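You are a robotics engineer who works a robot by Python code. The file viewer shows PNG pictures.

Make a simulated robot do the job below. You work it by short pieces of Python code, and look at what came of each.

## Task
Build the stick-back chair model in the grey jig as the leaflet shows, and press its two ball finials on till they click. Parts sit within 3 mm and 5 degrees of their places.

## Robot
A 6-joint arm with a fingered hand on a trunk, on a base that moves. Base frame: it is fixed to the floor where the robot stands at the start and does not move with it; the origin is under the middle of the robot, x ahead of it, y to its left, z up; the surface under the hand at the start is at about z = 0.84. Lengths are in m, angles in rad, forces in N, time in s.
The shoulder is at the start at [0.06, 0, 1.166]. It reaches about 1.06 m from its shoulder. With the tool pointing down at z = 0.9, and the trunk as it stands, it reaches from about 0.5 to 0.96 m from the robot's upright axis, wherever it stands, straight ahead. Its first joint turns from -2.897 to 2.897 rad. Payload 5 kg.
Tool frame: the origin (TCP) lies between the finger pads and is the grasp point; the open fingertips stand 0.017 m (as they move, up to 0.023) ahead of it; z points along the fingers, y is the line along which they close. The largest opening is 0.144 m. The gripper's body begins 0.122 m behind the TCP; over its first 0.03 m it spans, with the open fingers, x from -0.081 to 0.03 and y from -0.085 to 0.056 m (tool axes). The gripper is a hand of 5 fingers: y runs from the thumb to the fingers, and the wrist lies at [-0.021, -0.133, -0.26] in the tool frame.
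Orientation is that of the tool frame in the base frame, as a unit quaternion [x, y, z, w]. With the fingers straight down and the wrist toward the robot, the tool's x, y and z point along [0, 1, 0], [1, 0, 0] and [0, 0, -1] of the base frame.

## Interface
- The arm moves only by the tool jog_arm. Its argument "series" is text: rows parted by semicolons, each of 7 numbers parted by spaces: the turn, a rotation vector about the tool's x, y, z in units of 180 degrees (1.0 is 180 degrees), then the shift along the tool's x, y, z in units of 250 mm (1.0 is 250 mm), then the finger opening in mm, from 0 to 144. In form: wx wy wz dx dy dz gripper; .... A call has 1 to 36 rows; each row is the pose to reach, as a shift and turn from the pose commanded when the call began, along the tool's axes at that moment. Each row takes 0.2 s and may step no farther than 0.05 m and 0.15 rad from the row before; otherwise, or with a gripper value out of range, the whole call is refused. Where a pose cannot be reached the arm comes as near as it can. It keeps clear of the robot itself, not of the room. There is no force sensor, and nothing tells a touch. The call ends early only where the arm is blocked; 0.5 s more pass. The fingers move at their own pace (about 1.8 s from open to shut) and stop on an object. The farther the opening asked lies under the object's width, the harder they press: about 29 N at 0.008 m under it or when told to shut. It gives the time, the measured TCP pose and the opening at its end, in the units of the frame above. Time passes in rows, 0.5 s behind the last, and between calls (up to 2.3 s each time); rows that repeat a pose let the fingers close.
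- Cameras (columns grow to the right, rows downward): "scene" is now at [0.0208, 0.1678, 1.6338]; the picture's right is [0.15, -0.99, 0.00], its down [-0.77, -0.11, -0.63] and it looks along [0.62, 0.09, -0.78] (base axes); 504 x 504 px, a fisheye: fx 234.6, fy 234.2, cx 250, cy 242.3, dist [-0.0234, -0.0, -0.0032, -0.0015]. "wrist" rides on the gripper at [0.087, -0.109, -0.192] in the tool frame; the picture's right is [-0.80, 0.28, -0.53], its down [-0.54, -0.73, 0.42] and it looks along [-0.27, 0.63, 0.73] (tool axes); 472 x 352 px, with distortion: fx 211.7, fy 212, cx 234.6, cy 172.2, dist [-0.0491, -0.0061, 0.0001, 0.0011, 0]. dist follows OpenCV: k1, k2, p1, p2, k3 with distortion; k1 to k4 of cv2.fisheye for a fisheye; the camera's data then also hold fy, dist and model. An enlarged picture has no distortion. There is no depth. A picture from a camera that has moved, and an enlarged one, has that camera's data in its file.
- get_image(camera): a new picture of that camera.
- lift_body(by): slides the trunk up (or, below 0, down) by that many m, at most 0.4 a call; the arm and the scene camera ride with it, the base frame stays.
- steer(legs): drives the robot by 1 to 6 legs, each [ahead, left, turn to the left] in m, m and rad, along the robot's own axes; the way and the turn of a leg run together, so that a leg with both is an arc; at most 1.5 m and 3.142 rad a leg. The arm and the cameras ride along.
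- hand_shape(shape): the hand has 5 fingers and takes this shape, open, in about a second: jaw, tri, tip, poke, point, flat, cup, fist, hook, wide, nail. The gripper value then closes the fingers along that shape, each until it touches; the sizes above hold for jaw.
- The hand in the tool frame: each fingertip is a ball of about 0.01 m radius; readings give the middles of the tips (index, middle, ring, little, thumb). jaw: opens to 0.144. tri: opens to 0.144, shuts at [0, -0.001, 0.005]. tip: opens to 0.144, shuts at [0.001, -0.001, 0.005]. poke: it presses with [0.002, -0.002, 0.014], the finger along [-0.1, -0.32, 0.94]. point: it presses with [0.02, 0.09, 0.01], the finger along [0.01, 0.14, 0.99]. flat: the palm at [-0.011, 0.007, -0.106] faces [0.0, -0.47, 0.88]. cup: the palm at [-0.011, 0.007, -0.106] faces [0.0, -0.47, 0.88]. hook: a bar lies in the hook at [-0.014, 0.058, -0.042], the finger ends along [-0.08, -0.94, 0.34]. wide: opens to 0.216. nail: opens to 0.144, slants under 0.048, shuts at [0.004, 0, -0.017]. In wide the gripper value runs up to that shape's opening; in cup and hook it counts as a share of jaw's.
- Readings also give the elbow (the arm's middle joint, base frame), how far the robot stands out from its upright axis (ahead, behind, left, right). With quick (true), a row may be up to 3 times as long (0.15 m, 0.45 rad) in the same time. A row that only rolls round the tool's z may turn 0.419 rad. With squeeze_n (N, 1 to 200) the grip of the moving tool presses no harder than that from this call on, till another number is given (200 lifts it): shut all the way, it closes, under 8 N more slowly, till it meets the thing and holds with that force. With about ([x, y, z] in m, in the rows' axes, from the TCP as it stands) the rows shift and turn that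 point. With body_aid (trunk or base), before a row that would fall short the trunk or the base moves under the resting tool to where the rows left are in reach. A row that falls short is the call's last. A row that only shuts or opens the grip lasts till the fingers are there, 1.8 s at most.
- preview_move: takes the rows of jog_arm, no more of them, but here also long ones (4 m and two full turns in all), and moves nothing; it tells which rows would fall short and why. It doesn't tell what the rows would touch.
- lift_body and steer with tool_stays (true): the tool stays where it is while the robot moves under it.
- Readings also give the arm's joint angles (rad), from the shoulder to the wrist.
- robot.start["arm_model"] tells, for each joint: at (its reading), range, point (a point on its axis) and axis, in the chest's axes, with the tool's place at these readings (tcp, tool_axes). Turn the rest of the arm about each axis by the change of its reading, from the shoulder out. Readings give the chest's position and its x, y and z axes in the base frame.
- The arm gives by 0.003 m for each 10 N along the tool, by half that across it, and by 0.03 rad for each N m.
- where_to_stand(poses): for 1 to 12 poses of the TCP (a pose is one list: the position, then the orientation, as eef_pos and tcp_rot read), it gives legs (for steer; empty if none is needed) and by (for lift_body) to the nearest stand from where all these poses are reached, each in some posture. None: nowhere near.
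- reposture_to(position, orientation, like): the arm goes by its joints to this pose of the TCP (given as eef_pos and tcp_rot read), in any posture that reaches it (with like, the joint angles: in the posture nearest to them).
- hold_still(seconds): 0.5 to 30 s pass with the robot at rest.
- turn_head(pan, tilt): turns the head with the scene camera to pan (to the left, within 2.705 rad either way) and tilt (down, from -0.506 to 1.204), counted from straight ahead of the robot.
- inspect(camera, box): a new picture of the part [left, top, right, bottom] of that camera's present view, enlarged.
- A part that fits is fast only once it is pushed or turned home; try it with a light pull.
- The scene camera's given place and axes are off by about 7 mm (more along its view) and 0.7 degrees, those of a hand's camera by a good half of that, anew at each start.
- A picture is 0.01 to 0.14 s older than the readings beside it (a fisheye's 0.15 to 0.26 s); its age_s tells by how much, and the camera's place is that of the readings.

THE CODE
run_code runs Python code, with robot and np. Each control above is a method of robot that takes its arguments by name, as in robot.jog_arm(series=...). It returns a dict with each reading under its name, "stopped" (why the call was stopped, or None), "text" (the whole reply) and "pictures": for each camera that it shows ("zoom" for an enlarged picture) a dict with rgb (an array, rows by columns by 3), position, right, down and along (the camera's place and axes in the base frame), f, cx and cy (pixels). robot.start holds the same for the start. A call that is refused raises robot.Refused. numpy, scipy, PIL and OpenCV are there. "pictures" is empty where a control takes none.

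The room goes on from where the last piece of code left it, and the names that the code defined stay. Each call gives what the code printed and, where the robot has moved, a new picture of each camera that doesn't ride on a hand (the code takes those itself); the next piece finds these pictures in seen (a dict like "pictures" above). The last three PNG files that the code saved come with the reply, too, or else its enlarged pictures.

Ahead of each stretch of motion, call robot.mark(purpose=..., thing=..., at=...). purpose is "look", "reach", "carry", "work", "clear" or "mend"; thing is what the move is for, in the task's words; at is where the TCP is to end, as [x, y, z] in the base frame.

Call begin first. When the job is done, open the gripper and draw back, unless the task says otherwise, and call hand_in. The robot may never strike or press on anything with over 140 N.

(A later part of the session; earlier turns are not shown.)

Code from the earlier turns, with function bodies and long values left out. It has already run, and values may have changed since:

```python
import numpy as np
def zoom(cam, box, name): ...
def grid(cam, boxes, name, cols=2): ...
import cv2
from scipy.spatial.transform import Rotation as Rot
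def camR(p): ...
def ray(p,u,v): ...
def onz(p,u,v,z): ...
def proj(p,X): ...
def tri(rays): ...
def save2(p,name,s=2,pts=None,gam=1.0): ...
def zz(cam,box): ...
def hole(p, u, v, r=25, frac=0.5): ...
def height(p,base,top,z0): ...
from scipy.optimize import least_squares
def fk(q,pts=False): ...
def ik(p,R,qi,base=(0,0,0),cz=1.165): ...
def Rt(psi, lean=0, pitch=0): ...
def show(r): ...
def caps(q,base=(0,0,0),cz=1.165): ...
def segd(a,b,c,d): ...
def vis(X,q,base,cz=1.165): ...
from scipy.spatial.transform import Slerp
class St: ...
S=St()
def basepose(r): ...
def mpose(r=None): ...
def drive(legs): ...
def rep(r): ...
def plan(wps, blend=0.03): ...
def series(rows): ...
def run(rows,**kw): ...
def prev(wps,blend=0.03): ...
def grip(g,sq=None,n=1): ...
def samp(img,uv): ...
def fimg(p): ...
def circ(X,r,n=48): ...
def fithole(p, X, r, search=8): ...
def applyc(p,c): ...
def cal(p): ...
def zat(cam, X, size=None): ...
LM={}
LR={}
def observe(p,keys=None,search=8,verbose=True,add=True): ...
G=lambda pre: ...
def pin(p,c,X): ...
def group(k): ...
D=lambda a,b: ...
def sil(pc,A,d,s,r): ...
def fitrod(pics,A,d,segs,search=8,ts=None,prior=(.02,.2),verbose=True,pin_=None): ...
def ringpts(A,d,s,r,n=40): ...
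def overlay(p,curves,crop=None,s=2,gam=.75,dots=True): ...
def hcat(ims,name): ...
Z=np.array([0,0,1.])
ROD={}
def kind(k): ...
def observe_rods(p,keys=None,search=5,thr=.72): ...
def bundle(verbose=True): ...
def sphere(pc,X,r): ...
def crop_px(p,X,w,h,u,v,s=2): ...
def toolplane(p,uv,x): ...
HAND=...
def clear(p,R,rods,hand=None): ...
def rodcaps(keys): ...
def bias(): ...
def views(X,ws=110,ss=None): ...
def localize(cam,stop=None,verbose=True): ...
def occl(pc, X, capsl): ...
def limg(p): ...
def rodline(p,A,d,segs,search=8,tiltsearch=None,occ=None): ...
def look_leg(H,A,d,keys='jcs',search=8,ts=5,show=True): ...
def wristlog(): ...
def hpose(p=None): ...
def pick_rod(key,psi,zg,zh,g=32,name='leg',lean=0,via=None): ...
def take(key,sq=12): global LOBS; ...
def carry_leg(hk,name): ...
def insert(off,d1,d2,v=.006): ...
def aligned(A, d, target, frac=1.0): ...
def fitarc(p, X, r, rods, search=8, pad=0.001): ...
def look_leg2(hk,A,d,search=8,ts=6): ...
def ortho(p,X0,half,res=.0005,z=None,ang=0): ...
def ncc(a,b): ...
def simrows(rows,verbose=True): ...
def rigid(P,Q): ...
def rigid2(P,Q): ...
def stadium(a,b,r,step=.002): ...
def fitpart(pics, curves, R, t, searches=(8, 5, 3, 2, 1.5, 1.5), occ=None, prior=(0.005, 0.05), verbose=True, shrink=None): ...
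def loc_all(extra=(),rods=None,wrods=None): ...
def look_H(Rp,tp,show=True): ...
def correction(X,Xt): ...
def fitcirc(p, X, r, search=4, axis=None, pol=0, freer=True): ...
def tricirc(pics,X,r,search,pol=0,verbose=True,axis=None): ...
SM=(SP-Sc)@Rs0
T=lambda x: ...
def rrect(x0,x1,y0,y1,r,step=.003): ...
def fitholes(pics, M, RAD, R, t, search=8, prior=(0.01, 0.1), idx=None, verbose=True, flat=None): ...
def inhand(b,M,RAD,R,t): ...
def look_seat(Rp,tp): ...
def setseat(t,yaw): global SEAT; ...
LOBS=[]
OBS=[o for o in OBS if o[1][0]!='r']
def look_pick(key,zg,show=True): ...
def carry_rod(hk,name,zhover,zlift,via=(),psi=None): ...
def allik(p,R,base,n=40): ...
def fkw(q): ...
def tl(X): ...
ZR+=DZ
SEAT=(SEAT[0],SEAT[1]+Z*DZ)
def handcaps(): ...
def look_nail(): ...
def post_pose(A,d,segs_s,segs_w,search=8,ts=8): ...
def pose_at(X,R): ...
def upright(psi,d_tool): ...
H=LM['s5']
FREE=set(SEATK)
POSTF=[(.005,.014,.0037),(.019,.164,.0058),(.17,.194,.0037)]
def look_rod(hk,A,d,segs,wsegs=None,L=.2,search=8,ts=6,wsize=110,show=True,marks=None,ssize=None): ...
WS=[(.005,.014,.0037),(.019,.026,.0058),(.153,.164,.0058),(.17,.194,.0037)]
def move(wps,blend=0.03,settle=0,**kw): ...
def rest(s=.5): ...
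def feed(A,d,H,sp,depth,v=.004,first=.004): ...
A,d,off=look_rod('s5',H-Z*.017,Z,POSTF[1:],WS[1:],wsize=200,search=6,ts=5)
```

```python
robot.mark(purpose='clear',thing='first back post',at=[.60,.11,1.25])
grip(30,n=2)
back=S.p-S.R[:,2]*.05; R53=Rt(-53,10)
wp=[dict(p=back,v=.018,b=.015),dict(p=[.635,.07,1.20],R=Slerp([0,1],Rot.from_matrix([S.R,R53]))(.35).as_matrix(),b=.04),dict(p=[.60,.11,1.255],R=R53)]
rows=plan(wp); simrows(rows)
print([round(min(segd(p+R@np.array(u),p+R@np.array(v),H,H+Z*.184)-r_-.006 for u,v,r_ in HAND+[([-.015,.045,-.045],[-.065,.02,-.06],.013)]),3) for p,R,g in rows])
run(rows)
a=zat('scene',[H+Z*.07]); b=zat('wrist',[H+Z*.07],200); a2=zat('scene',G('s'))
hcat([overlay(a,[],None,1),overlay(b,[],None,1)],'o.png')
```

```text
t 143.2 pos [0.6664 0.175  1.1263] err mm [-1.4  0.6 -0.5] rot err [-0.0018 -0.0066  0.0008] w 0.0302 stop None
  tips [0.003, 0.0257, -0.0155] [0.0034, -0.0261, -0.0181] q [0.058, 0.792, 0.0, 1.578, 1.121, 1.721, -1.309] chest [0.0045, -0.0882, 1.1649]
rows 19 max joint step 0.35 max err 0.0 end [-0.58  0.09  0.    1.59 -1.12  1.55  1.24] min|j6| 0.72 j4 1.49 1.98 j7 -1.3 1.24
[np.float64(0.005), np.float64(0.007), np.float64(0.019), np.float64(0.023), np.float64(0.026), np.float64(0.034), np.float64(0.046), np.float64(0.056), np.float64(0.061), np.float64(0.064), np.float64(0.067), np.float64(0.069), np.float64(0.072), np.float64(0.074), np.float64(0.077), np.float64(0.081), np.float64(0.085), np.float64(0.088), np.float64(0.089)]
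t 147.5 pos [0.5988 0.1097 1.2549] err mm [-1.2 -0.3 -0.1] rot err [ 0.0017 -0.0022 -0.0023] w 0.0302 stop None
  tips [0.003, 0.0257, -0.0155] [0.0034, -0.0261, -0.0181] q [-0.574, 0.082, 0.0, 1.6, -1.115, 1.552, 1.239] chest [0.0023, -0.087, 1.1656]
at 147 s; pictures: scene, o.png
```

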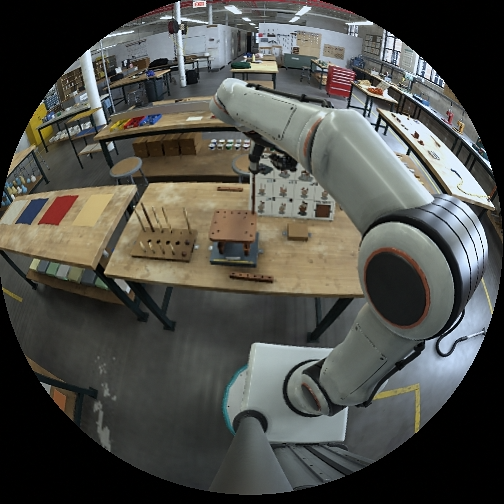

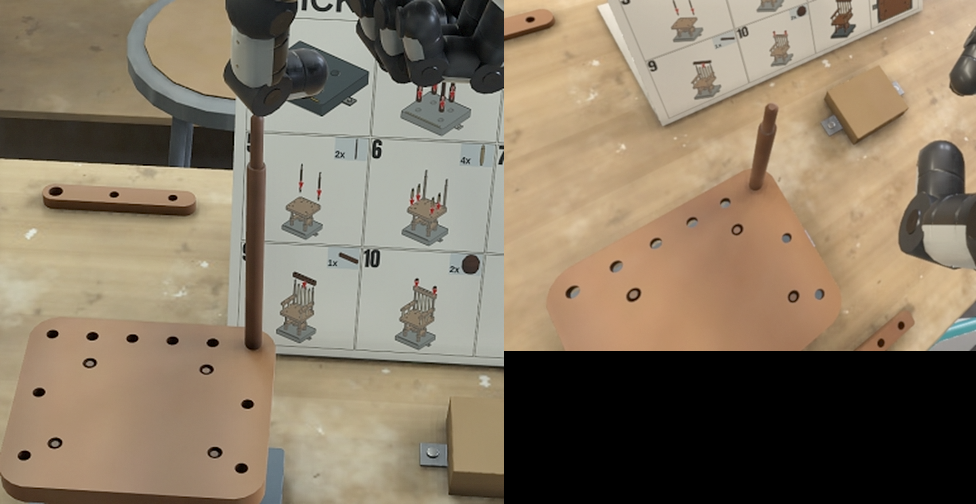

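```python
PIN=np.array([.0003,-.0016,.005])
HAND=[([0,-.025,.004],[0,-.039,-.024],.0115),([0,-.039,-.024],[0,-.053,-.069],.014),([0,-.053,-.069],[0,-.045,-.11],.022),([0,.024,.005],[.002,.036,-.02],.011),([.002,.036,-.02],[.004,.05,-.045],.0125),([.004,.05,-.045],[.009,.048,-.105],.0125),
      ([-.015,.048,-.046],[-.0125,.008,-.043],.0115),([-.0125,.008,-.043],[-.012,-.005,-.068],.0105),([-.039,.04,-.05],[-.036,0,-.055],.0115),([-.036,0,-.055],[-.035,-.01,-.08],.0105),([-.062,.02,-.062],[-.056,-.016,-.072],.011),([-.062,.02,-.062],[-.06,.035,-.116],.012),([-.039,.04,-.05],[-.039,.046,-.108],.012),([-.015,.048,-.046],[-.015,.05,-.106],.0125)]
for k in ROD: ROD[k][2]=ZR
HT=dict(post=(.149,.1836,.0058,.0037),sp=(.149,.166,.0058,.0037),st=(.055,.068,.0058,.0037))
Xg=ROD['post1']+Z*.138; tgt=Xg-R53@PIN
print(clear(tgt,R53,rodcaps(['sp2','sp3','post1'])))
robot.mark(purpose='reach',thing='second back post',at=list(tgt))
drive([[0,0.42,0]])
r=robot.hand_shape(shape='tip'); S.last=r; S.g=144.; rep(r)
wp=[dict(p=tgt+Z*.13,R=R53,g=40,b=.04),dict(p=tgt+Z*.065,g=30,v=.03)]
simrows(plan(wp)); move(wp); rest()
def loc_rack():
    a=zat('scene',[[.59,.55,.93]]); b2=zat('wrist',G('r'),200)
    for p in (a,b2): observe(p,[k for k in LM if k[0] in 'r'],search=9,verbose=False)
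    observe_rods(a,[k for k in ROD if k[:2]!='sp'],search=5,thr=.8); observe_rods(b2,[k for k in ROD if k[:2]!='sp'],search=8,thr=.8)
    localize('scene');localize('wrist'); ph,Rh=hpose(); print('hand - cmd mm',(ph-S.p)*1000,Rot.from_matrix(Rh@S.R.T).as_rotvec()); return a,b2
a,b=loc_rack()
hcat([overlay(a,[],None,1),overlay(b,[],None,1)],'o.png')
```

```text
{'sp2': np.float64(9.3), 'sp2t': np.float64(6.8), 'sp3': np.float64(13.2), 'sp3t': np.float64(13.7), 'post1': np.float64(6.1), 'post1t': np.float64(8.0)}
t 150.3 pos [0.5953 0.5293 1.2554] err mm [-3.1  2.   0.4] rot err [ 0.0021  0.0021 -0.0001] w 0.0302 stop None
  tips [0.003, 0.0257, -0.0155] [0.0034, -0.0261, -0.0181] q [-0.574, 0.082, 0.0, 1.599, -1.115, 1.553, 1.237] chest [0.0007, 0.3303, 1.1652]
t 151.2 pos [0.5953 0.529  1.2556] err mm [-3.1  1.7  0.6] rot err [ 0.0021  0.0021 -0.0001] w 0.1325 stop None
  tips [-0.0005, 0.0803, 0.0049] [0.0, -0.0812, 0.0026] q [-0.574, 0.082, 0.0, 1.599, -1.114, 1.553, 1.237] chest [0.0007, 0.3302, 1.1652]
rows 10 max joint step 0.06 max err 0.0 end [-0.69  0.45  0.    1.58 -1.11  1.31  1.66] min|j6| 1.31 j4 1.52 1.59 j7 1.26 1.66
t 153.9 pos [0.6316 0.6347 1.0674] err mm [-2.   2.2 -0.5] rot err [ 0.0021  0.0021 -0.0001] w 0.0297 stop None
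  tips [0.0005, 0.0256, 0.0061] [-0.0002, -0.0273, 0.0051] q [-0.696, 0.442, 0.0, 1.588, -1.11, 1.309, 1.663] chest [0.001, 0.3306, 1.1652]
t 154.4 pos [0.6315 0.6347 1.0677] err mm [-2.1  2.2 -0.2] rot err [ 0.0021  0.0021 -0.0001] w 0.0285 stop None
  tips [0.0004, 0.0242, 0.0068] [0.0, -0.0267, 0.0042] q [-0.696, 0.44, 0.0, 1.588, -1.11, 1.309, 1.663] chest [0.001, 0.3306, 1.1652]
scene 154.4 st0(1.1,1.4;+0.5) st1(1.1,1.5;+0.4) st2(1.5,1.8;+0.7) st3(1.7,2.1;+0.5) post1(1.7,2.1;-0.1)
wrist 154.4 st2(1.5,1.0;-0.0) st3(1.3,1.3;+0.6) post1(1.9,3.4;-0.4)
 loc scene 4 5 [ 0.0003  0.0002  0.0009 -0.0004  0.0009  0.0004] rms 0.13 max 0.28
 loc wrist 2 3 [ 0.0011  0.0013  0.0005 -0.0002 -0.0001 -0.0003] rms 0.14 max 0.3
hand - cmd mm [-4.1582  0.8706 -1.4312] [-0.0005 -0.0015 -0.0008]
at 154 s; pictures: scene, o.png
```

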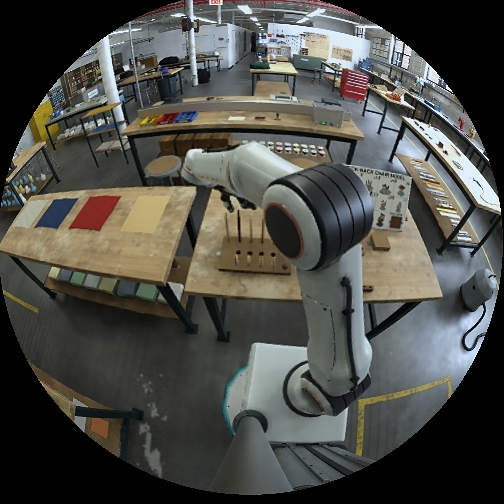

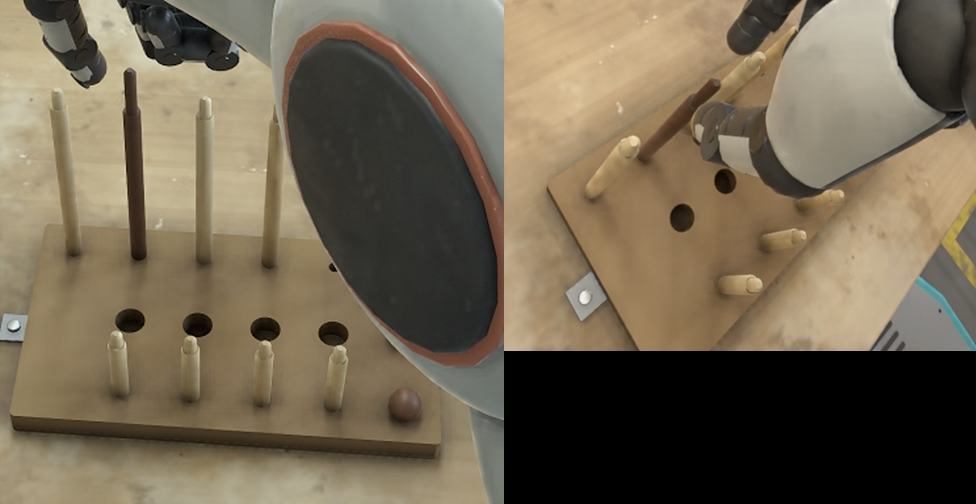

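```python
S.p=S.p+np.array([-.0033,.0013,0])
move([dict(p=tgt+Z*.045,v=.015,b=.01),dict(p=tgt,v=.016)]); rest()
def look_pick(key,Xg,show=True):
    a,b2=loc_rack(); b=zat('wrist',[Xg],110); ph,Rh=hpose(); P=ph+Rh@PIN
    h=HT[kind(key)]; s0=Xg[2]-ZR
    segs=[(max(.005,s0-.05),h[0]-.003,h[2]),(h[0]+.004,h[1]-.005,h[3])]
    m=rodline(b,ROD[key],Z,segs,7,2); lat=None
    if m:
        pc=cal(b); n=np.cross(ray(pc,*m['uv'][0])[1],ray(pc,*m['uv'][1])[1]); n/=np.linalg.norm(n); lat=-n*(n@(P-pc['position']))
    e=Xg-P
    print('rod - pinch mm',e*1000,'tool',Rh.T@e*1000,'| wrist line says',None if lat is None else (lat*1000).round(2),None if m is None else round(m['inl'],2))
    if lat is not None and m['inl']>.5: e=e-n*(n@e)+lat
    print('use',e*1000,'tool',Rh.T@e*1000)
    cv=[ringpts(ROD[key],Z,h[0],h[2],20),ringpts(ROD[key],Z,h[1],.002,12),[P+Z*z for z in np.arange(-.02,.04,.002)]]
    if show: hcat([overlay(a,cv,([P],220,220),2),overlay(b,cv,None,2)],'o.png')
    return e*[1,1,0]
e=look_pick('post1',Xg)
```

```text
t 155.8 pos [0.6335 0.6328 1.0023] err mm [-0.1  0.3 -0.6] rot err [ 0.0021  0.0021 -0.0001] w 0.0285 stop None
  tips [0.0004, 0.0242, 0.0068] [0.0, -0.0267, 0.0042] q [-0.689, 0.52, 0.0, 1.642, -1.122, 1.187, 1.806] chest [0.001, 0.3306, 1.1652]
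t 156.3 pos [0.6334 0.6327 1.0023] err mm [-0.2  0.2 -0.6] rot err [ 0.0021  0.0021 -0.0001] w 0.0285 stop None
  tips [0.0004, 0.0242, 0.0068] [0.0, -0.0267, 0.0042] q [-0.689, 0.52, 0.0, 1.642, -1.122, 1.189, 1.805] chest [0.001, 0.3306, 1.1652]
scene 156.3 st0(1.2,1.6;+0.5) st1(1.4,1.7;+0.5) st2(1.8,1.9;+0.8) st3(1.8,2.1;+0.5) post1(1.7,2.3;-0.1)
wrist 156.3 st2(0.7,0.4;+0.0) st3(0.9,0.9;+0.7) post1(1.9,3.1;-0.3)
 loc scene 3 5 [ 0.0004  0.0002  0.0007 -0.0004  0.0009  0.0007] rms 0.12 max 0.27
 loc wrist 1 3 [ 0.0012  0.0006  0.0001 -0.0001 -0.     -0.0013] rms 0.16 max 0.33
hand - cmd mm [-1.2515 -1.4876 -2.4877] [-0.001  -0.0018 -0.0018]
rod - pinch mm [1.2393 1.4923 2.4896] tool [ 2.2926 -0.4448 -2.123 ] | wrist line says [ 1.28  0.3  -0.  ] 0.73
use [1.0225 1.4418 2.4905] tool [ 2.0922 -0.5346 -2.1596]
at 156 s; pictures: scene, o.png
```

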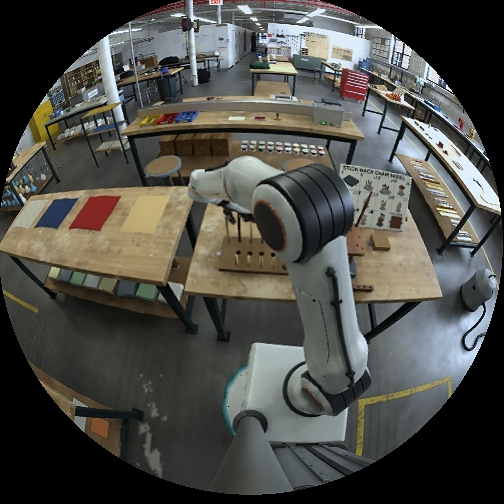

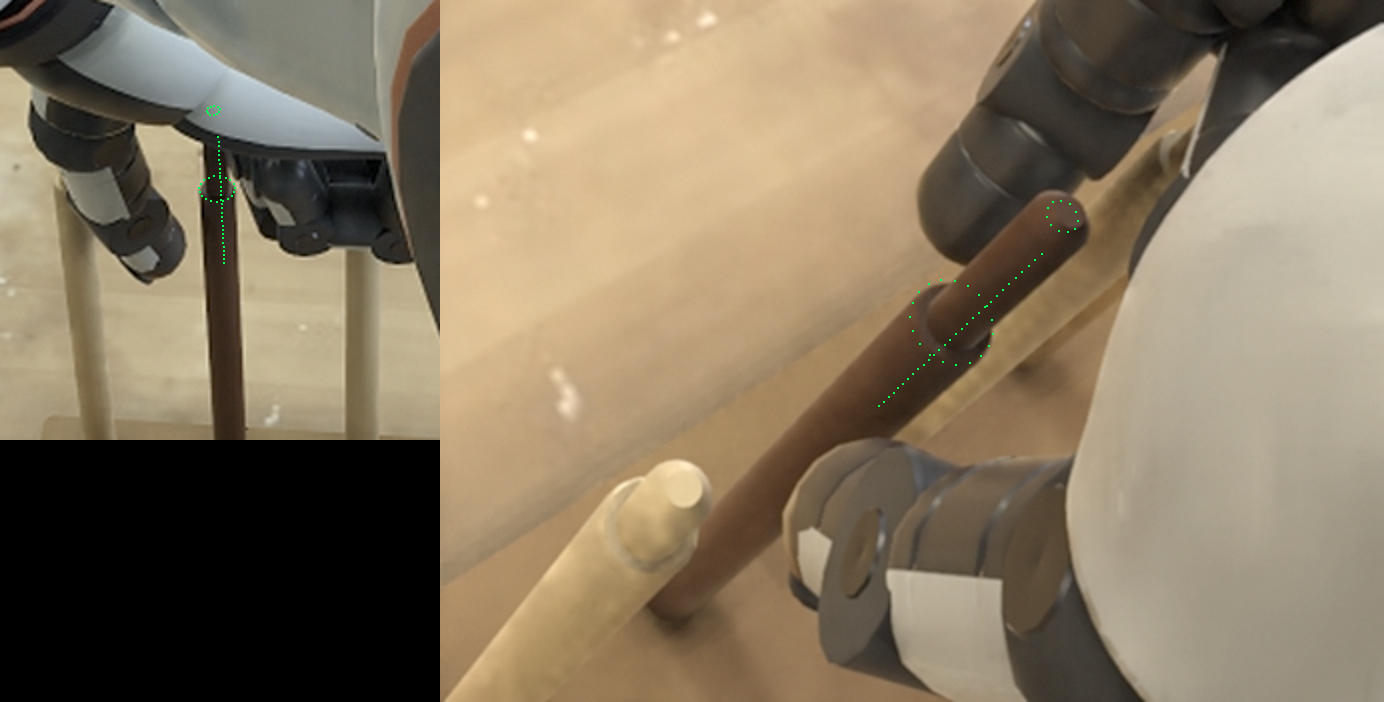

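```python
def close_on(e,sq=10,n=3):
    rows=[]
    if np.linalg.norm(e)>.0007: rows=[(S.p+e,S.R,S.g)]
    p=rows[0][0] if rows else S.p
    r=run(rows+[(p,S.R,0)]*n,squeeze_n=sq); t=np.array(r['fingertips']); print('tip distance mm',round(np.linalg.norm(t[0]-t[4])*1000,1),'mid',(t[0]+t[4])/2); return r
def drop_rod(key):
    global LOBS
    ROD.pop(key); LOBS=[o for o in LOBS if o[1]!=key]
close_on(e); 
a=zat('scene',[Xg]); b=zat('wrist',[Xg],110)
hcat([overlay(a,[],([Xg],220,220),2),overlay(b,[],None,2)],'o.png')
```

```text
t 158.4 pos [0.6335 0.6337 1.0023] err mm [-1.1 -0.2 -0.6] rot err [ 0.0021  0.0021 -0.0001] w 0.0077 stop None
  tips [0.0022, 0.0102, 0.0052] [0.0, -0.0168, 0.0034] q [-0.691, 0.525, 0.0, 1.634, -1.122, 1.192, 1.803] chest [0.001, 0.3307, 1.1652]
tip distance mm 27.1 mid [ 0.0011 -0.0033  0.0043]
at 158 s; pictures: scene, o.png
```

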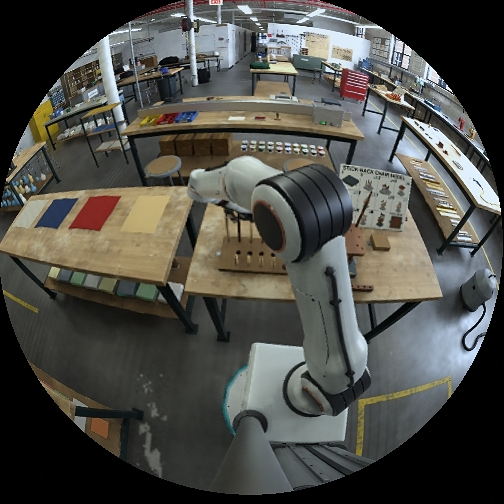

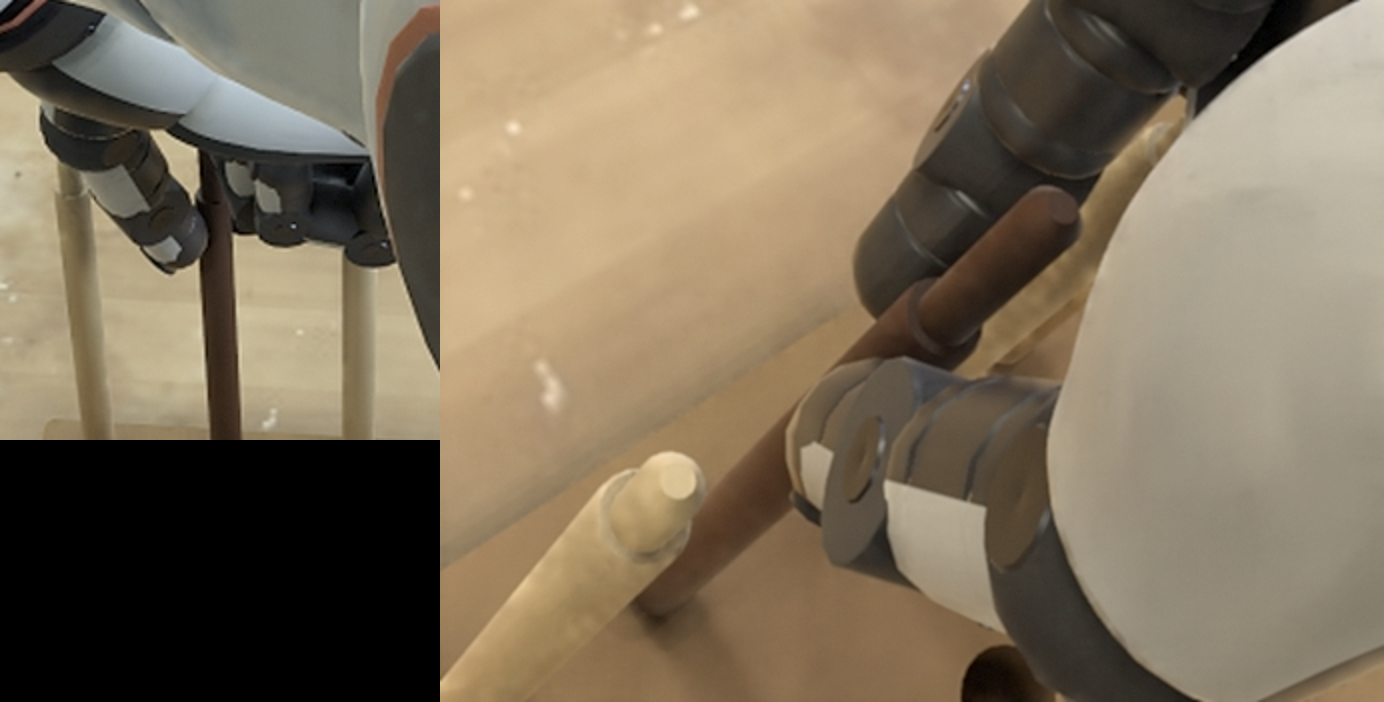

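```python
drop_rod('post1')
def carry(hk,name,sp,hover,zlift,R=None,via=()):
    H=LM[hk]; R=S.R if R is None else R; tgt=H+Z*(sp+hover)-R@PIN
    robot.mark(purpose='carry',thing=name,at=list(tgt-Z*(hover+.016)))
    p0=S.p.copy()
    wp=[dict(p=p0+[0,0,.021],v=.01,b=0),dict(p=np.r_[p0[:2],zlift],v=.04,b=.018)]+list(via)+[dict(p=np.r_[tgt[:2],max(zlift,tgt[2]+.018)],R=R,v=.04,b=.018),dict(p=tgt,v=.012)]
    move(wp); rest(); return H
H=carry('s0','second back post',.155,.011,1.215)
A,d,off=look_rod('s0',H+Z*.011,Z,POSTF,search=14,ts=12,wsize=130)
```

```text
t 163.4 pos [0.6564 0.3035 1.1731] err mm [-1.   0.8 -0.2] rot err [ 0.0021  0.0021 -0.0001] w 0.0077 stop None
  tips [0.0022, 0.0102, 0.0052] [0.0, -0.0168, 0.0034] q [-0.079, 0.066, 0.0, 1.819, -0.88, 0.993, 1.122] chest [-0.0004, 0.3298, 1.1659]
t 163.9 pos [0.6565 0.3037 1.1731] err mm [-0.9  1.  -0.2] rot err [ 0.0021  0.0021 -0.0001] w 0.0077 stop None
  tips [0.0022, 0.0102, 0.0052] [0.0, -0.0168, 0.0034] q [-0.079, 0.066, 0.0, 1.819, -0.88, 0.993, 1.122] chest [-0.0004, 0.3299, 1.1659]
 loc scene 18 0 [ 0.001   0.0001  0.0001 -0.0001  0.0002  0.0009] rms 0.25 max 0.48
 loc wrist 2 0 [-0.0003  0.0014 -0.0002 -0.0015 -0.0003  0.    ] rms 0.02 max 0.03
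rod [0.6548 0.3085 1.0134] tilt deg [ 0.28 -0.83] res mm [-0.  0.  0. -0.] [s dD-0.1 in0.96 off-0.0,0.0] [w dD-0.0 in0.77 off0.0,-0.0]
foot offset mm [-2.4893  3.8289 10.9997] axis at rim [-2.5428  3.9883]
at 164 s; pictures: scene, o.png
```

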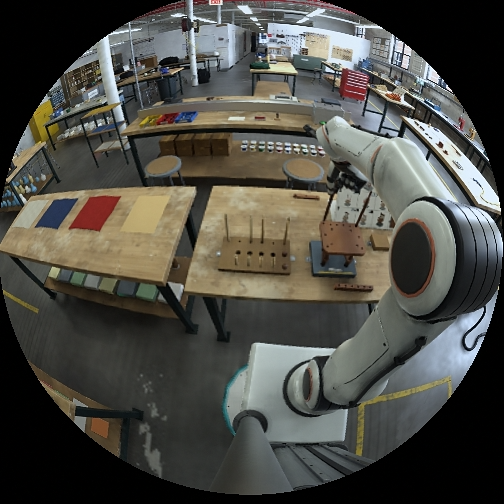

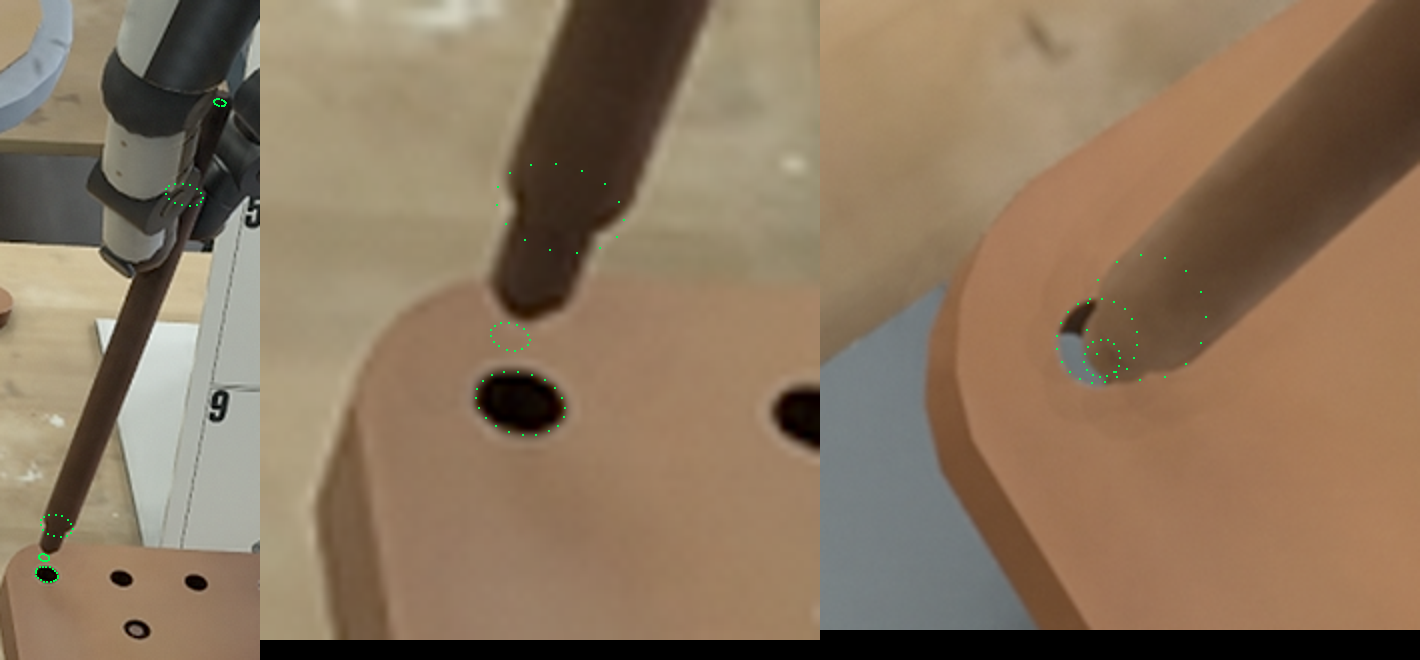

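```python
def observe2(p,keys,search=8,add=True,verbose=False):
    pc=cal(p); out=[]; Hh,W=p['rgb'].shape[:2]; oc=handcaps()
    for k in keys:
        e=proj(pc,circ(LM[k],LR[k],12))
        if e.min()<8 or e[:,0].max()>W-9 or e[:,1].max()>Hh-9 or occl(pc,circ(LM[k],LR[k],8),oc+EXTRA).any(): continue
        h=fitcirc(p,LM[k],LR[k],search)
        if h['inl']>.7 and abs(h['D']-LR[k]*2000)<.7:
            out.append((k,h))
            if add: OBS.append((p,k,h['uv']))
    if verbose: print(p['cam'],[(k,h['d'].tolist(),float(h['D']),h['inl']) for k,h in out])
    return out
EXTRA=[]
def refit_seat():
    global OBS
    st=S.last['time']; OBS=[o for o in OBS if not(o[0]['stop']==st and o[0]['cam']=='scene')]
    for X in (G('c'),G('r'),G('a')):
        if len(X): observe(zat('scene',X),[k for k in LM if k[0] in 'cra'],search=6,verbose=False)
    localize('scene'); a2=zat('scene',G('s')); pc=cal(a2)
    ob=observe(a2,sorted(FREE),search=6,add=False,verbose=False); idx=[int(k[1:]) for k,h in ob]; UV=np.array([h['uv'] for k,h in ob])
    x0=np.r_[SEAT[1][:2],np.degrees(np.arctan2(SEAT[0][1,0],SEAT[0][0,0]))]
    f=lambda x:(proj(pc,SM[idx]@Rot.from_euler('z',x[2],degrees=True).as_matrix().T+np.r_[x[:2],SEAT[1][2]])-UV).ravel()
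    s=least_squares(f,x0,x_scale=[.001,.001,.5]); print('seat',s.x,'was',x0,'rms',np.sqrt(np.mean(s.fun**2)).round(2),len(idx)); setseat(np.r_[s.x[:2],SEAT[1][2]],s.x[2])
refit_seat()
def axial(p,A,d,rt=.0037,rb=.0058,lt=.016,rng=.007):
    pc=cal(p); img=limg(p); ax=proj(pc,A-d*.001)[0]-proj(pc,A)[0]; ax/=np.linalg.norm(ax); out=[]
    def hullpts(P,skip=None):
        h=cv2.convexHull(P.astype(np.float32))[:,0]; q=np.concatenate([h[i]+(h[(i+1)%len(h)]-h[i])*np.linspace(0,1,max(2,int(np.linalg.norm(h[(i+1)%len(h)]-h[i])*2)),endpoint=False)[:,None] for i in range(len(h))])
        t=np.roll(q,-1,0)-np.roll(q,1,0); n=np.c_[t[:,1],-t[:,0]]; n/=np.linalg.norm(n,axis=1)[:,None]+1e-9
        if ((q-q.mean(0))*n).sum()<0: n=-n
        m=n@ax>.35
        if skip is not None: c=proj(pc,A)[0]; m&=np.abs((q-c)@[ax[1],-ax[0]])>skip
        return q[m],n[m]
    w=np.abs((proj(pc,ringpts(A,d,0,rt))-proj(pc,A)[0])@[ax[1],-ax[0]]).max()
    for rings,skip in (([(0,.0018),(.0035,rt),(.012,rt)],None),([(lt,rb),(lt+.01,rb)],w+.7)):
        ss=np.arange(-rng,rng+1e-6,.0002); sc=[]
        for s in ss:
            q,n=hullpts(np.concatenate([proj(pc,ringpts(A,d,s+a_,r_,24)) for a_,r_ in rings]),skip)
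            sc.append(np.sqrt(np.linalg.norm(samp(img,q+.7*n)-samp(img,q-.7*n),axis=1)).mean() if len(q) else 0)
        out.append(ss[int(np.argmax(sc))])
    return out
def look_rod(hk,A,d,segs,wsegs=None,L=.2,search=8,ts=6,wsize=110,show=True,marks=None,ax=True,lt=.016):
    global EXTRA,OBS
    st=S.last['time']; OBS=[o for o in OBS if o[0]['stop']!=st]
    H=LM[hk]; a=zat('scene',[H+Z*L*.35]); b=zat('wrist',[A+d*L*.4],wsize); b2=zat('wrist',[H+Z*.008],80); b3=zat('wrist',G('s'),190); a2=zat('scene',G('s'))
    EXTRA=[(A,A+d*L*t_,.0075) for t_ in(.08,.25,1)]+STAND
    for p in (a,a2): observe(p,sorted(FREE),search=8,verbose=False)
    ks=sorted(FREE)+['s6','s7','s10','s11']; observe2(b3,ks,6); localize('wrist',verbose=False)
    for p in (b,b2): observe2(p,ks,3)
    localize('scene');localize('wrist')
    sg={0:segs,1:wsegs or segs}
    A,d,ms=fitrod([a,b],A,d,sg,search=search,ts=ts,verbose=False)
    if ax:
        s=axial(a,A,d,lt=lt); print('axial tip/shoulder mm',np.round(np.array(s)*1000,1)); A=A+d*(np.mean(s) if abs(s[0]-s[1])<.002 else s[1])
    A,d,ms=fitrod([a,b],A,d,sg,search=3,ts=2)
    off=A+d*(H[2]-A[2])/d[2]-H; print('foot offset mm',(A-H)*1000,'axis at rim',off[:2]*1000)
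    cv=[ringpts(A,d,s,r_,16) for s,r_ in (marks or [(0,.0018),(lt,.0058),(lt+.149,.0058),(L,.0018)])]+[circ(H,.00415,20)]
    if show: hcat([overlay(a,cv,([A,A+L*d],150,300),2),overlay(a,cv,([H+Z*.01],60,75),8),overlay(b2,cv,([H+Z*.01],180,200),3)],'o.png')
    return A,d,(A-H)*[1,1,0]
def rodcap(X,L,r=.007): return [(X+Z*L*i/4,X+Z*L*(i+1)/4,r) for i in range(4)]
STAND=rodcap(LM['s5'],.184); H=LM['s0']
POSTF=[(.005,.013,.0037),(.019,.162,.0058),(.17,.193,.0037)]
A,d,off=look_rod('s0',A,d,POSTF,search=6,ts=5,wsize=130)
```

```text
loc scene 13 0 [ 0.0009  0.0012  0.0005  0.0004  0.0005 -0.0005] rms 0.05 max 0.13
seat [0.6068 0.2311 4.3742] was [0.6069 0.231  4.3   ] rms 0.09 9
 loc scene 18 0 [ 0.001   0.0003 -0.0003 -0.0004 -0.      0.    ] rms 0.09 max 0.23
 loc wrist 7 0 [-0.0003  0.0013 -0.0007 -0.0016 -0.0009 -0.0009] rms 0.19 max 0.45
axial tip/shoulder mm [3.6 3.6]
rod [0.6549 0.3084 1.017 ] tilt deg [ 0.3  -0.81] res mm [ 0. -0. -0.  0.] [s dD-0.0 in0.96 off0.0,-0.0] [w dD+0.0 in0.77 off-0.0,0.0]
foot offset mm [-2.2398  3.511  14.5977] axis at rim [-2.3169  3.7177]
at 164 s; pictures: o.png
```

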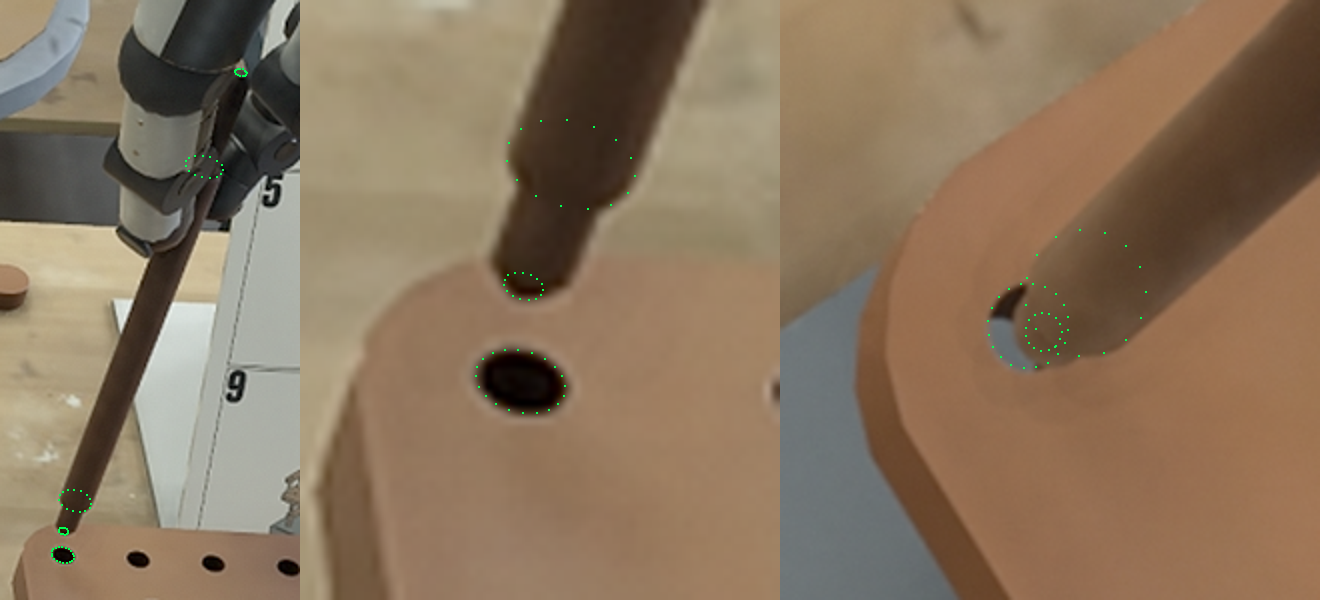

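```python
def approach(A,d,H,h=.003):
    p,R=aligned(A,d,H+Z*h); dz=S.p[2]-p[2]
    move([dict(p=p+Z*dz*.25,R=R,v=.006,b=.002),dict(p=p,v=.004)]); rest()
approach(A,d,H)
A,d,off=look_rod('s0',H+Z*.003,Z,POSTF,search=6,ts=5,wsize=130,ax=False)
```

```text
t 164.9 pos [0.6581 0.3041 1.1623] err mm [-0.7  2.7  0.6] rot err [ 0.0043  0.0055 -0.0011] w 0.0077 stop None
  tips [0.0022, 0.0102, 0.0052] [0.0, -0.0168, 0.0034] q [-0.084, 0.079, 0.0, 1.834, -0.908, 0.972, 1.162] chest [-0.0003, 0.3299, 1.1659]
t 165.4 pos [0.6581 0.3042 1.1624] err mm [-0.7  2.8  0.7] rot err [ 0.0043  0.0055 -0.0011] w 0.0077 stop None
  tips [0.0022, 0.0102, 0.0052] [0.0, -0.0168, 0.0034] q [-0.084, 0.079, 0.0, 1.834, -0.908, 0.974, 1.162] chest [-0.0003, 0.3299, 1.1659]
 loc scene 16 0 [ 0.0015  0.0001  0.0002 -0.0002 -0.0005  0.    ] rms 0.1 max 0.18
 loc wrist 7 0 [ 0.0005  0.0021  0.0003 -0.0016 -0.0003 -0.0016] rms 0.15 max 0.33
rod [0.6566 0.3054 1.0054] tilt deg [ 0.29 -0.05] res mm [ 0. -0.  0. -0.] [s dD-0.0 in0.95 off0.0,-0.0] [w dD+0.0 in0.73 off0.0,-0.1]
foot offset mm [-0.4652  0.4946  3.    ] axis at rim [-0.4801  0.4973]
at 165 s; pictures: scene, o.png
```

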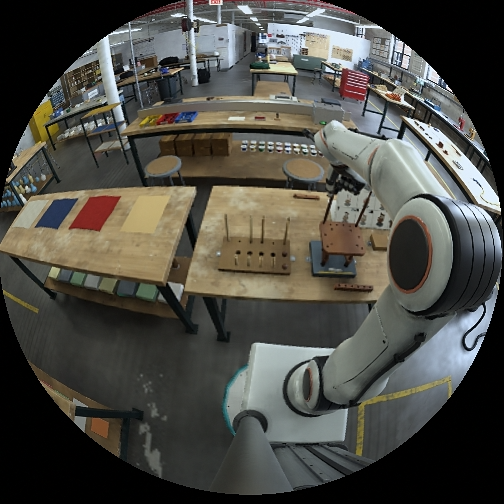

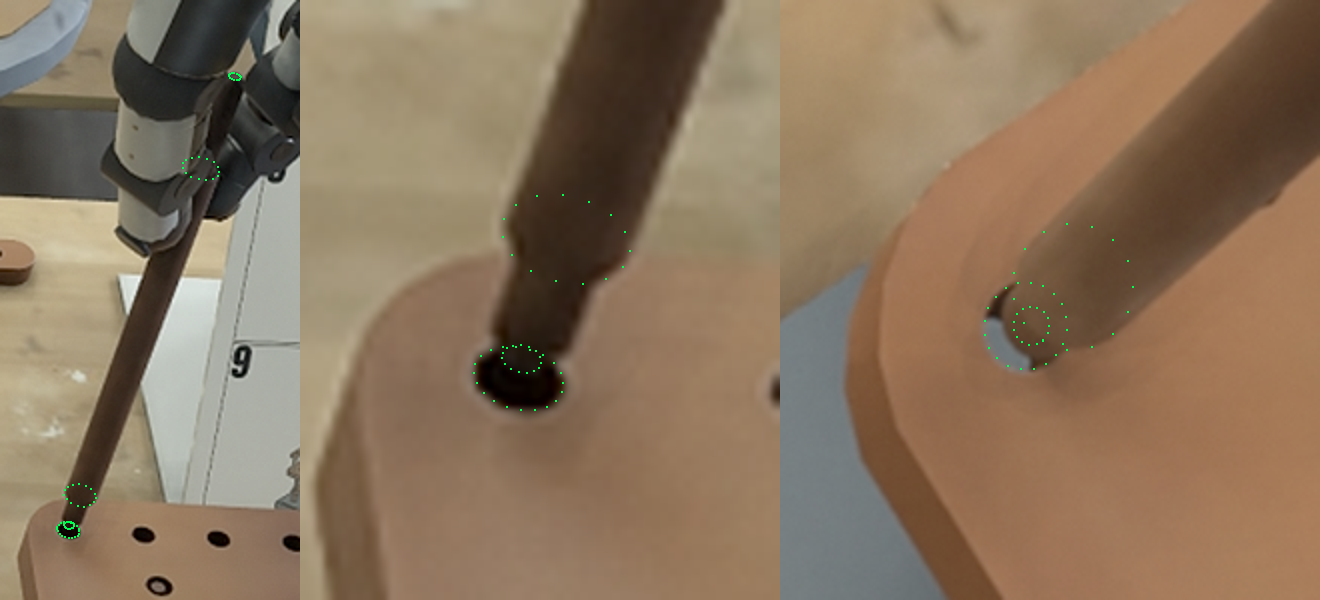

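```python
feed(A,d,H,.152,.016)
FREE.discard('s0')
A,d,off=look_rod('s0',H-Z*.016,Z,POSTF[1:],search=5,ts=5,wsize=130,ax=False)
```

```text
t 167.0 pos [0.6596 0.302  1.142 ] err mm [ 1.1  1.  -0.7] rot err [ 0.0043  0.0055 -0.0011] w 0.0077 stop None
  tips [0.0022, 0.0102, 0.0052] [0.0, -0.0168, 0.0034] q [-0.08, 0.094, 0.0, 1.864, -0.918, 0.93, 1.208] chest [-0.0003, 0.3299, 1.1659]
t 167.5 pos [0.6596 0.3018 1.1421] err mm [ 1.1  0.8 -0.6] rot err [ 0.0043  0.0055 -0.0011] w 0.0077 stop None
  tips [0.0022, 0.0102, 0.0052] [0.0, -0.0168, 0.0034] q [-0.08, 0.093, 0.0, 1.864, -0.918, 0.93, 1.208] chest [-0.0003, 0.3299, 1.1659]
 loc scene 16 0 [ 0.0016  0.0001  0.0003 -0.0003 -0.0006 -0.0003] rms 0.1 max 0.19
 loc wrist 4 0 [-0.0008  0.0021 -0.0003 -0.0016 -0.0009 -0.0005] rms 0.08 max 0.15
rod [0.6568 0.3047 0.9864] tilt deg [ 0.28 -0.31] res mm [-0.  0.  0. -0.] [s dD-0.1 in0.99 off0.0,-0.0] [w dD+0.1 in0.79 off0.0,-0.3]
foot offset mm [ -0.3138  -0.1415 -16.0001] axis at rim [-0.2368 -0.2281]
at 167 s; pictures: scene, o.png
```

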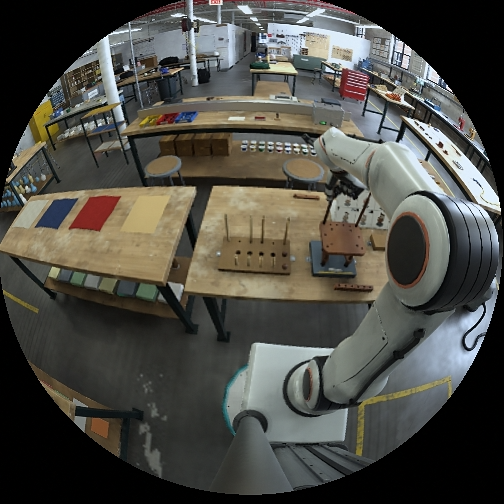

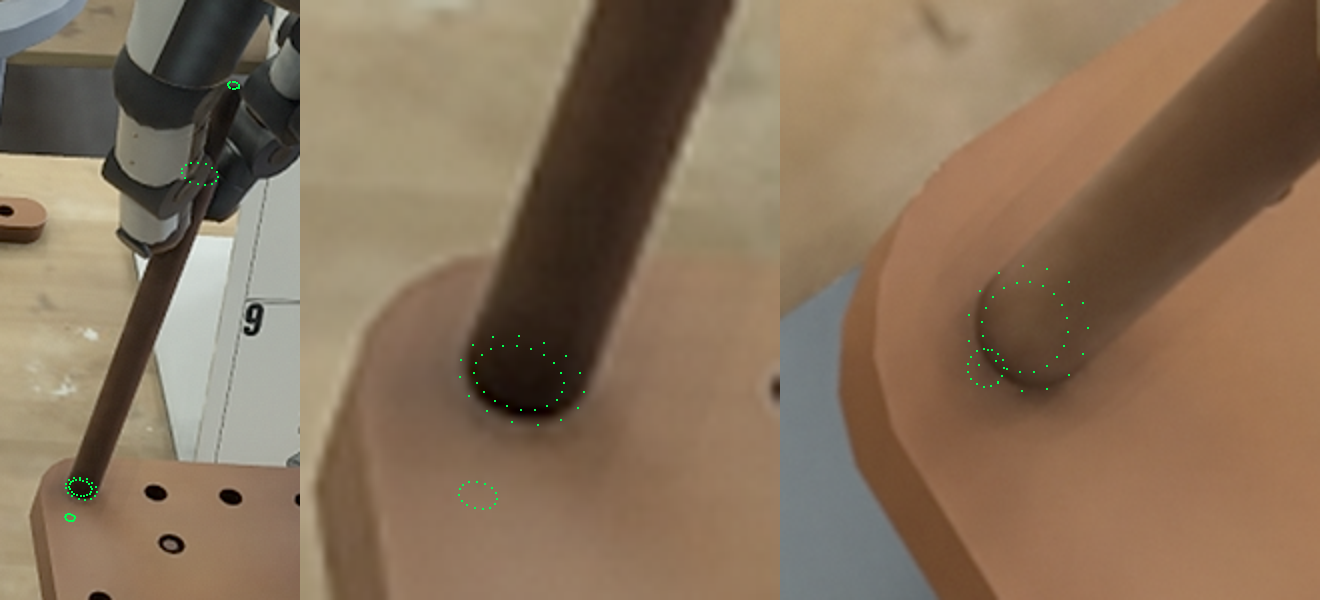

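```python
HBODY=HAND+[([0,.04,-.115],[0,-.055,-.165],.024),([-.03,.035,-.115],[-.025,-.055,-.165],.026),([-.058,.025,-.122],[-.045,-.055,-.165],.024),([-.021,-.07,-.175],[-.021,-.133,-.26],.05),([.087,-.109,-.2],[.02,-.13,-.24],.024),([0.003,-.047,-.085],[0.003,-.04,-.125],.031)]
PLACED={'postR':(LM['s5'],'post'),'postL':(LM['s0'],'post')}
XOB={}
def obstacles(skip=()):
    o=rodcaps([k for k in ROD if k not in skip])
    for k,(X,kd) in PLACED.items():
        if k in skip: continue
        h=HT[kd];o[k]=(X,X+Z*(h[0]-.003),h[2]);o[k+'t']=(X,X+Z*(h[1]-.003),h[3])
    Rz,t=SEAT
    for i,y in enumerate(np.linspace(-.078,.078,11)): o[f'seat{i}']=(t+Rz@[-.074,y,-.007],t+Rz@[.066,y,-.007],.008)
    o.update({k:v for k,v in XOB.items() if k not in skip})
    return o
def check(rows,skip=(),held=None,hand=None,top=3):
    ob=obstacles(skip); best={}
    caps_=(hand or HBODY)+([held] if held else [])
    U=np.array([c[0] for c in caps_],float);V=np.array([c[1] for c in caps_],float);rr=np.array([c[2] for c in caps_]); t=np.linspace(0,1,14)[None,:,None]
    P0=(U[:,None]+(V-U)[:,None]*t); prevp=(S.p,S.R,0)
    for i,(p,R,g) in enumerate(rows):
        for pp in ((p+prevp[0])/2,p):
            P=pp+P0@R.T
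            for k,(a_,b_,r_) in ob.items():
                u=b_-a_; s=np.clip((P-a_)@u/(u@u),0,1)[...,None]; dd=np.linalg.norm(P-a_-s*u,axis=2).min(1)-rr-r_; j=dd.argmin(); kk='seat' if k[:4]=='seat' else k
                if dd[j]<best.get(kk,(9,))[0]: best[kk]=(dd[j],i,int(j))
        prevp=(p,R,g)
    o=sorted(best.items(),key=lambda kv:kv[1][0])[:top]; print('clearance mm (row,part):',[(k,round(v[0]*1000),v[1],v[2]) for k,v in o],'rows',len(rows)); return o[0][1][0]
def go_pick(key,s,R,name,first,via,g=28,hover=.075,release=None):
    Xg=ROD[key]+Z*s; tgt=Xg-R@PIN+PBIAS
    wp=first+via+[dict(p=tgt+Z*hover,R=R,g=g,b=.025),dict(p=tgt+Z*.03,v=.028,b=0),dict(p=tgt,v=.016)]
    rows=plan(wp); c=check(rows,skip=(key,))
    if c<.002: print('NOT RUN'); return None
    robot.mark(purpose='reach',thing=name,at=list(tgt)); run(rows); rest(); return Xg
PBIAS=np.array([.0008,.0012,0.001])
robot.mark(purpose='clear',thing='second back post',at=list(S.p+Z*.08))
grip(28,n=2)
Xg=go_pick('st0',.046,R53,'first arm stump',[dict(p=S.p+Z*.04,v=.022,b=0),dict(p=S.p+Z*.085,b=.015)],[dict(p=[.585,.385,1.21],b=.04)])
e=look_pick('st0',Xg)
```

```text
t 169.3 pos [0.6596 0.3018 1.1422] err mm [ 1.1  0.8 -0.5] rot err [ 0.0043  0.0055 -0.0011] w 0.0279 stop None
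  tips [0.0017, 0.0249, 0.0064] [0.0003, -0.0265, 0.0039] q [-0.08, 0.093, 0.0, 1.864, -0.918, 0.93, 1.208] chest [-0.0003, 0.3299, 1.1659]
clearance mm (row,part): [('postL', 4, 0, 0), ('postLt', 6, 0, 0), ('st1', 12, 15, 0)] rows 16
t 173.1 pos [0.525  0.4838 0.9122] err mm [-1.   1.6  0.3] rot err [ 0.0021  0.0021 -0.0001] w 0.0279 stop None
  tips [0.0017, 0.0249, 0.0064] [0.0003, -0.0265, 0.0039] q [-0.576, 0.309, 0.0, 2.267, -1.356, 0.822, 2.304] chest [-0.0004, 0.3318, 1.1644]
t 173.6 pos [0.5248 0.4835 0.9121] err mm [-1.2  1.3  0.2] rot err [ 0.0021  0.0021 -0.0001] w 0.0279 stop None
  tips [0.0017, 0.0249, 0.0064] [0.0003, -0.0265, 0.0039] q [-0.576, 0.309, 0.0, 2.269, -1.356, 0.822, 2.306] chest [-0.0004, 0.3317, 1.1644]
scene 173.6
wrist 173.6 st0(-0.9,-1.2;+0.5) st1(-1.2,-1.3;+0.1) st2(-2.4,-2.8;-0.1) st3(-3.2,-3.5;-0.0)
scene no landmarks
 loc wrist 4 4 [-0.0018  0.0012  0.0004  0.0003  0.0007 -0.0006] rms 0.3 max 0.71
hand - cmd mm [-0.268  -0.0694 -2.157 ] [-0.0013 -0.0021  0.0014]
rod - pinch mm [-0.5392 -1.124   1.1597] tool [-0.8888  0.5743 -1.3339] | wrist line says [-1.11 -0.23  0.  ] 0.91
use [-0.9095 -1.2015  1.1599] tool [-1.2256  0.4128 -1.3942]
at 174 s; pictures: scene, o.png
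```

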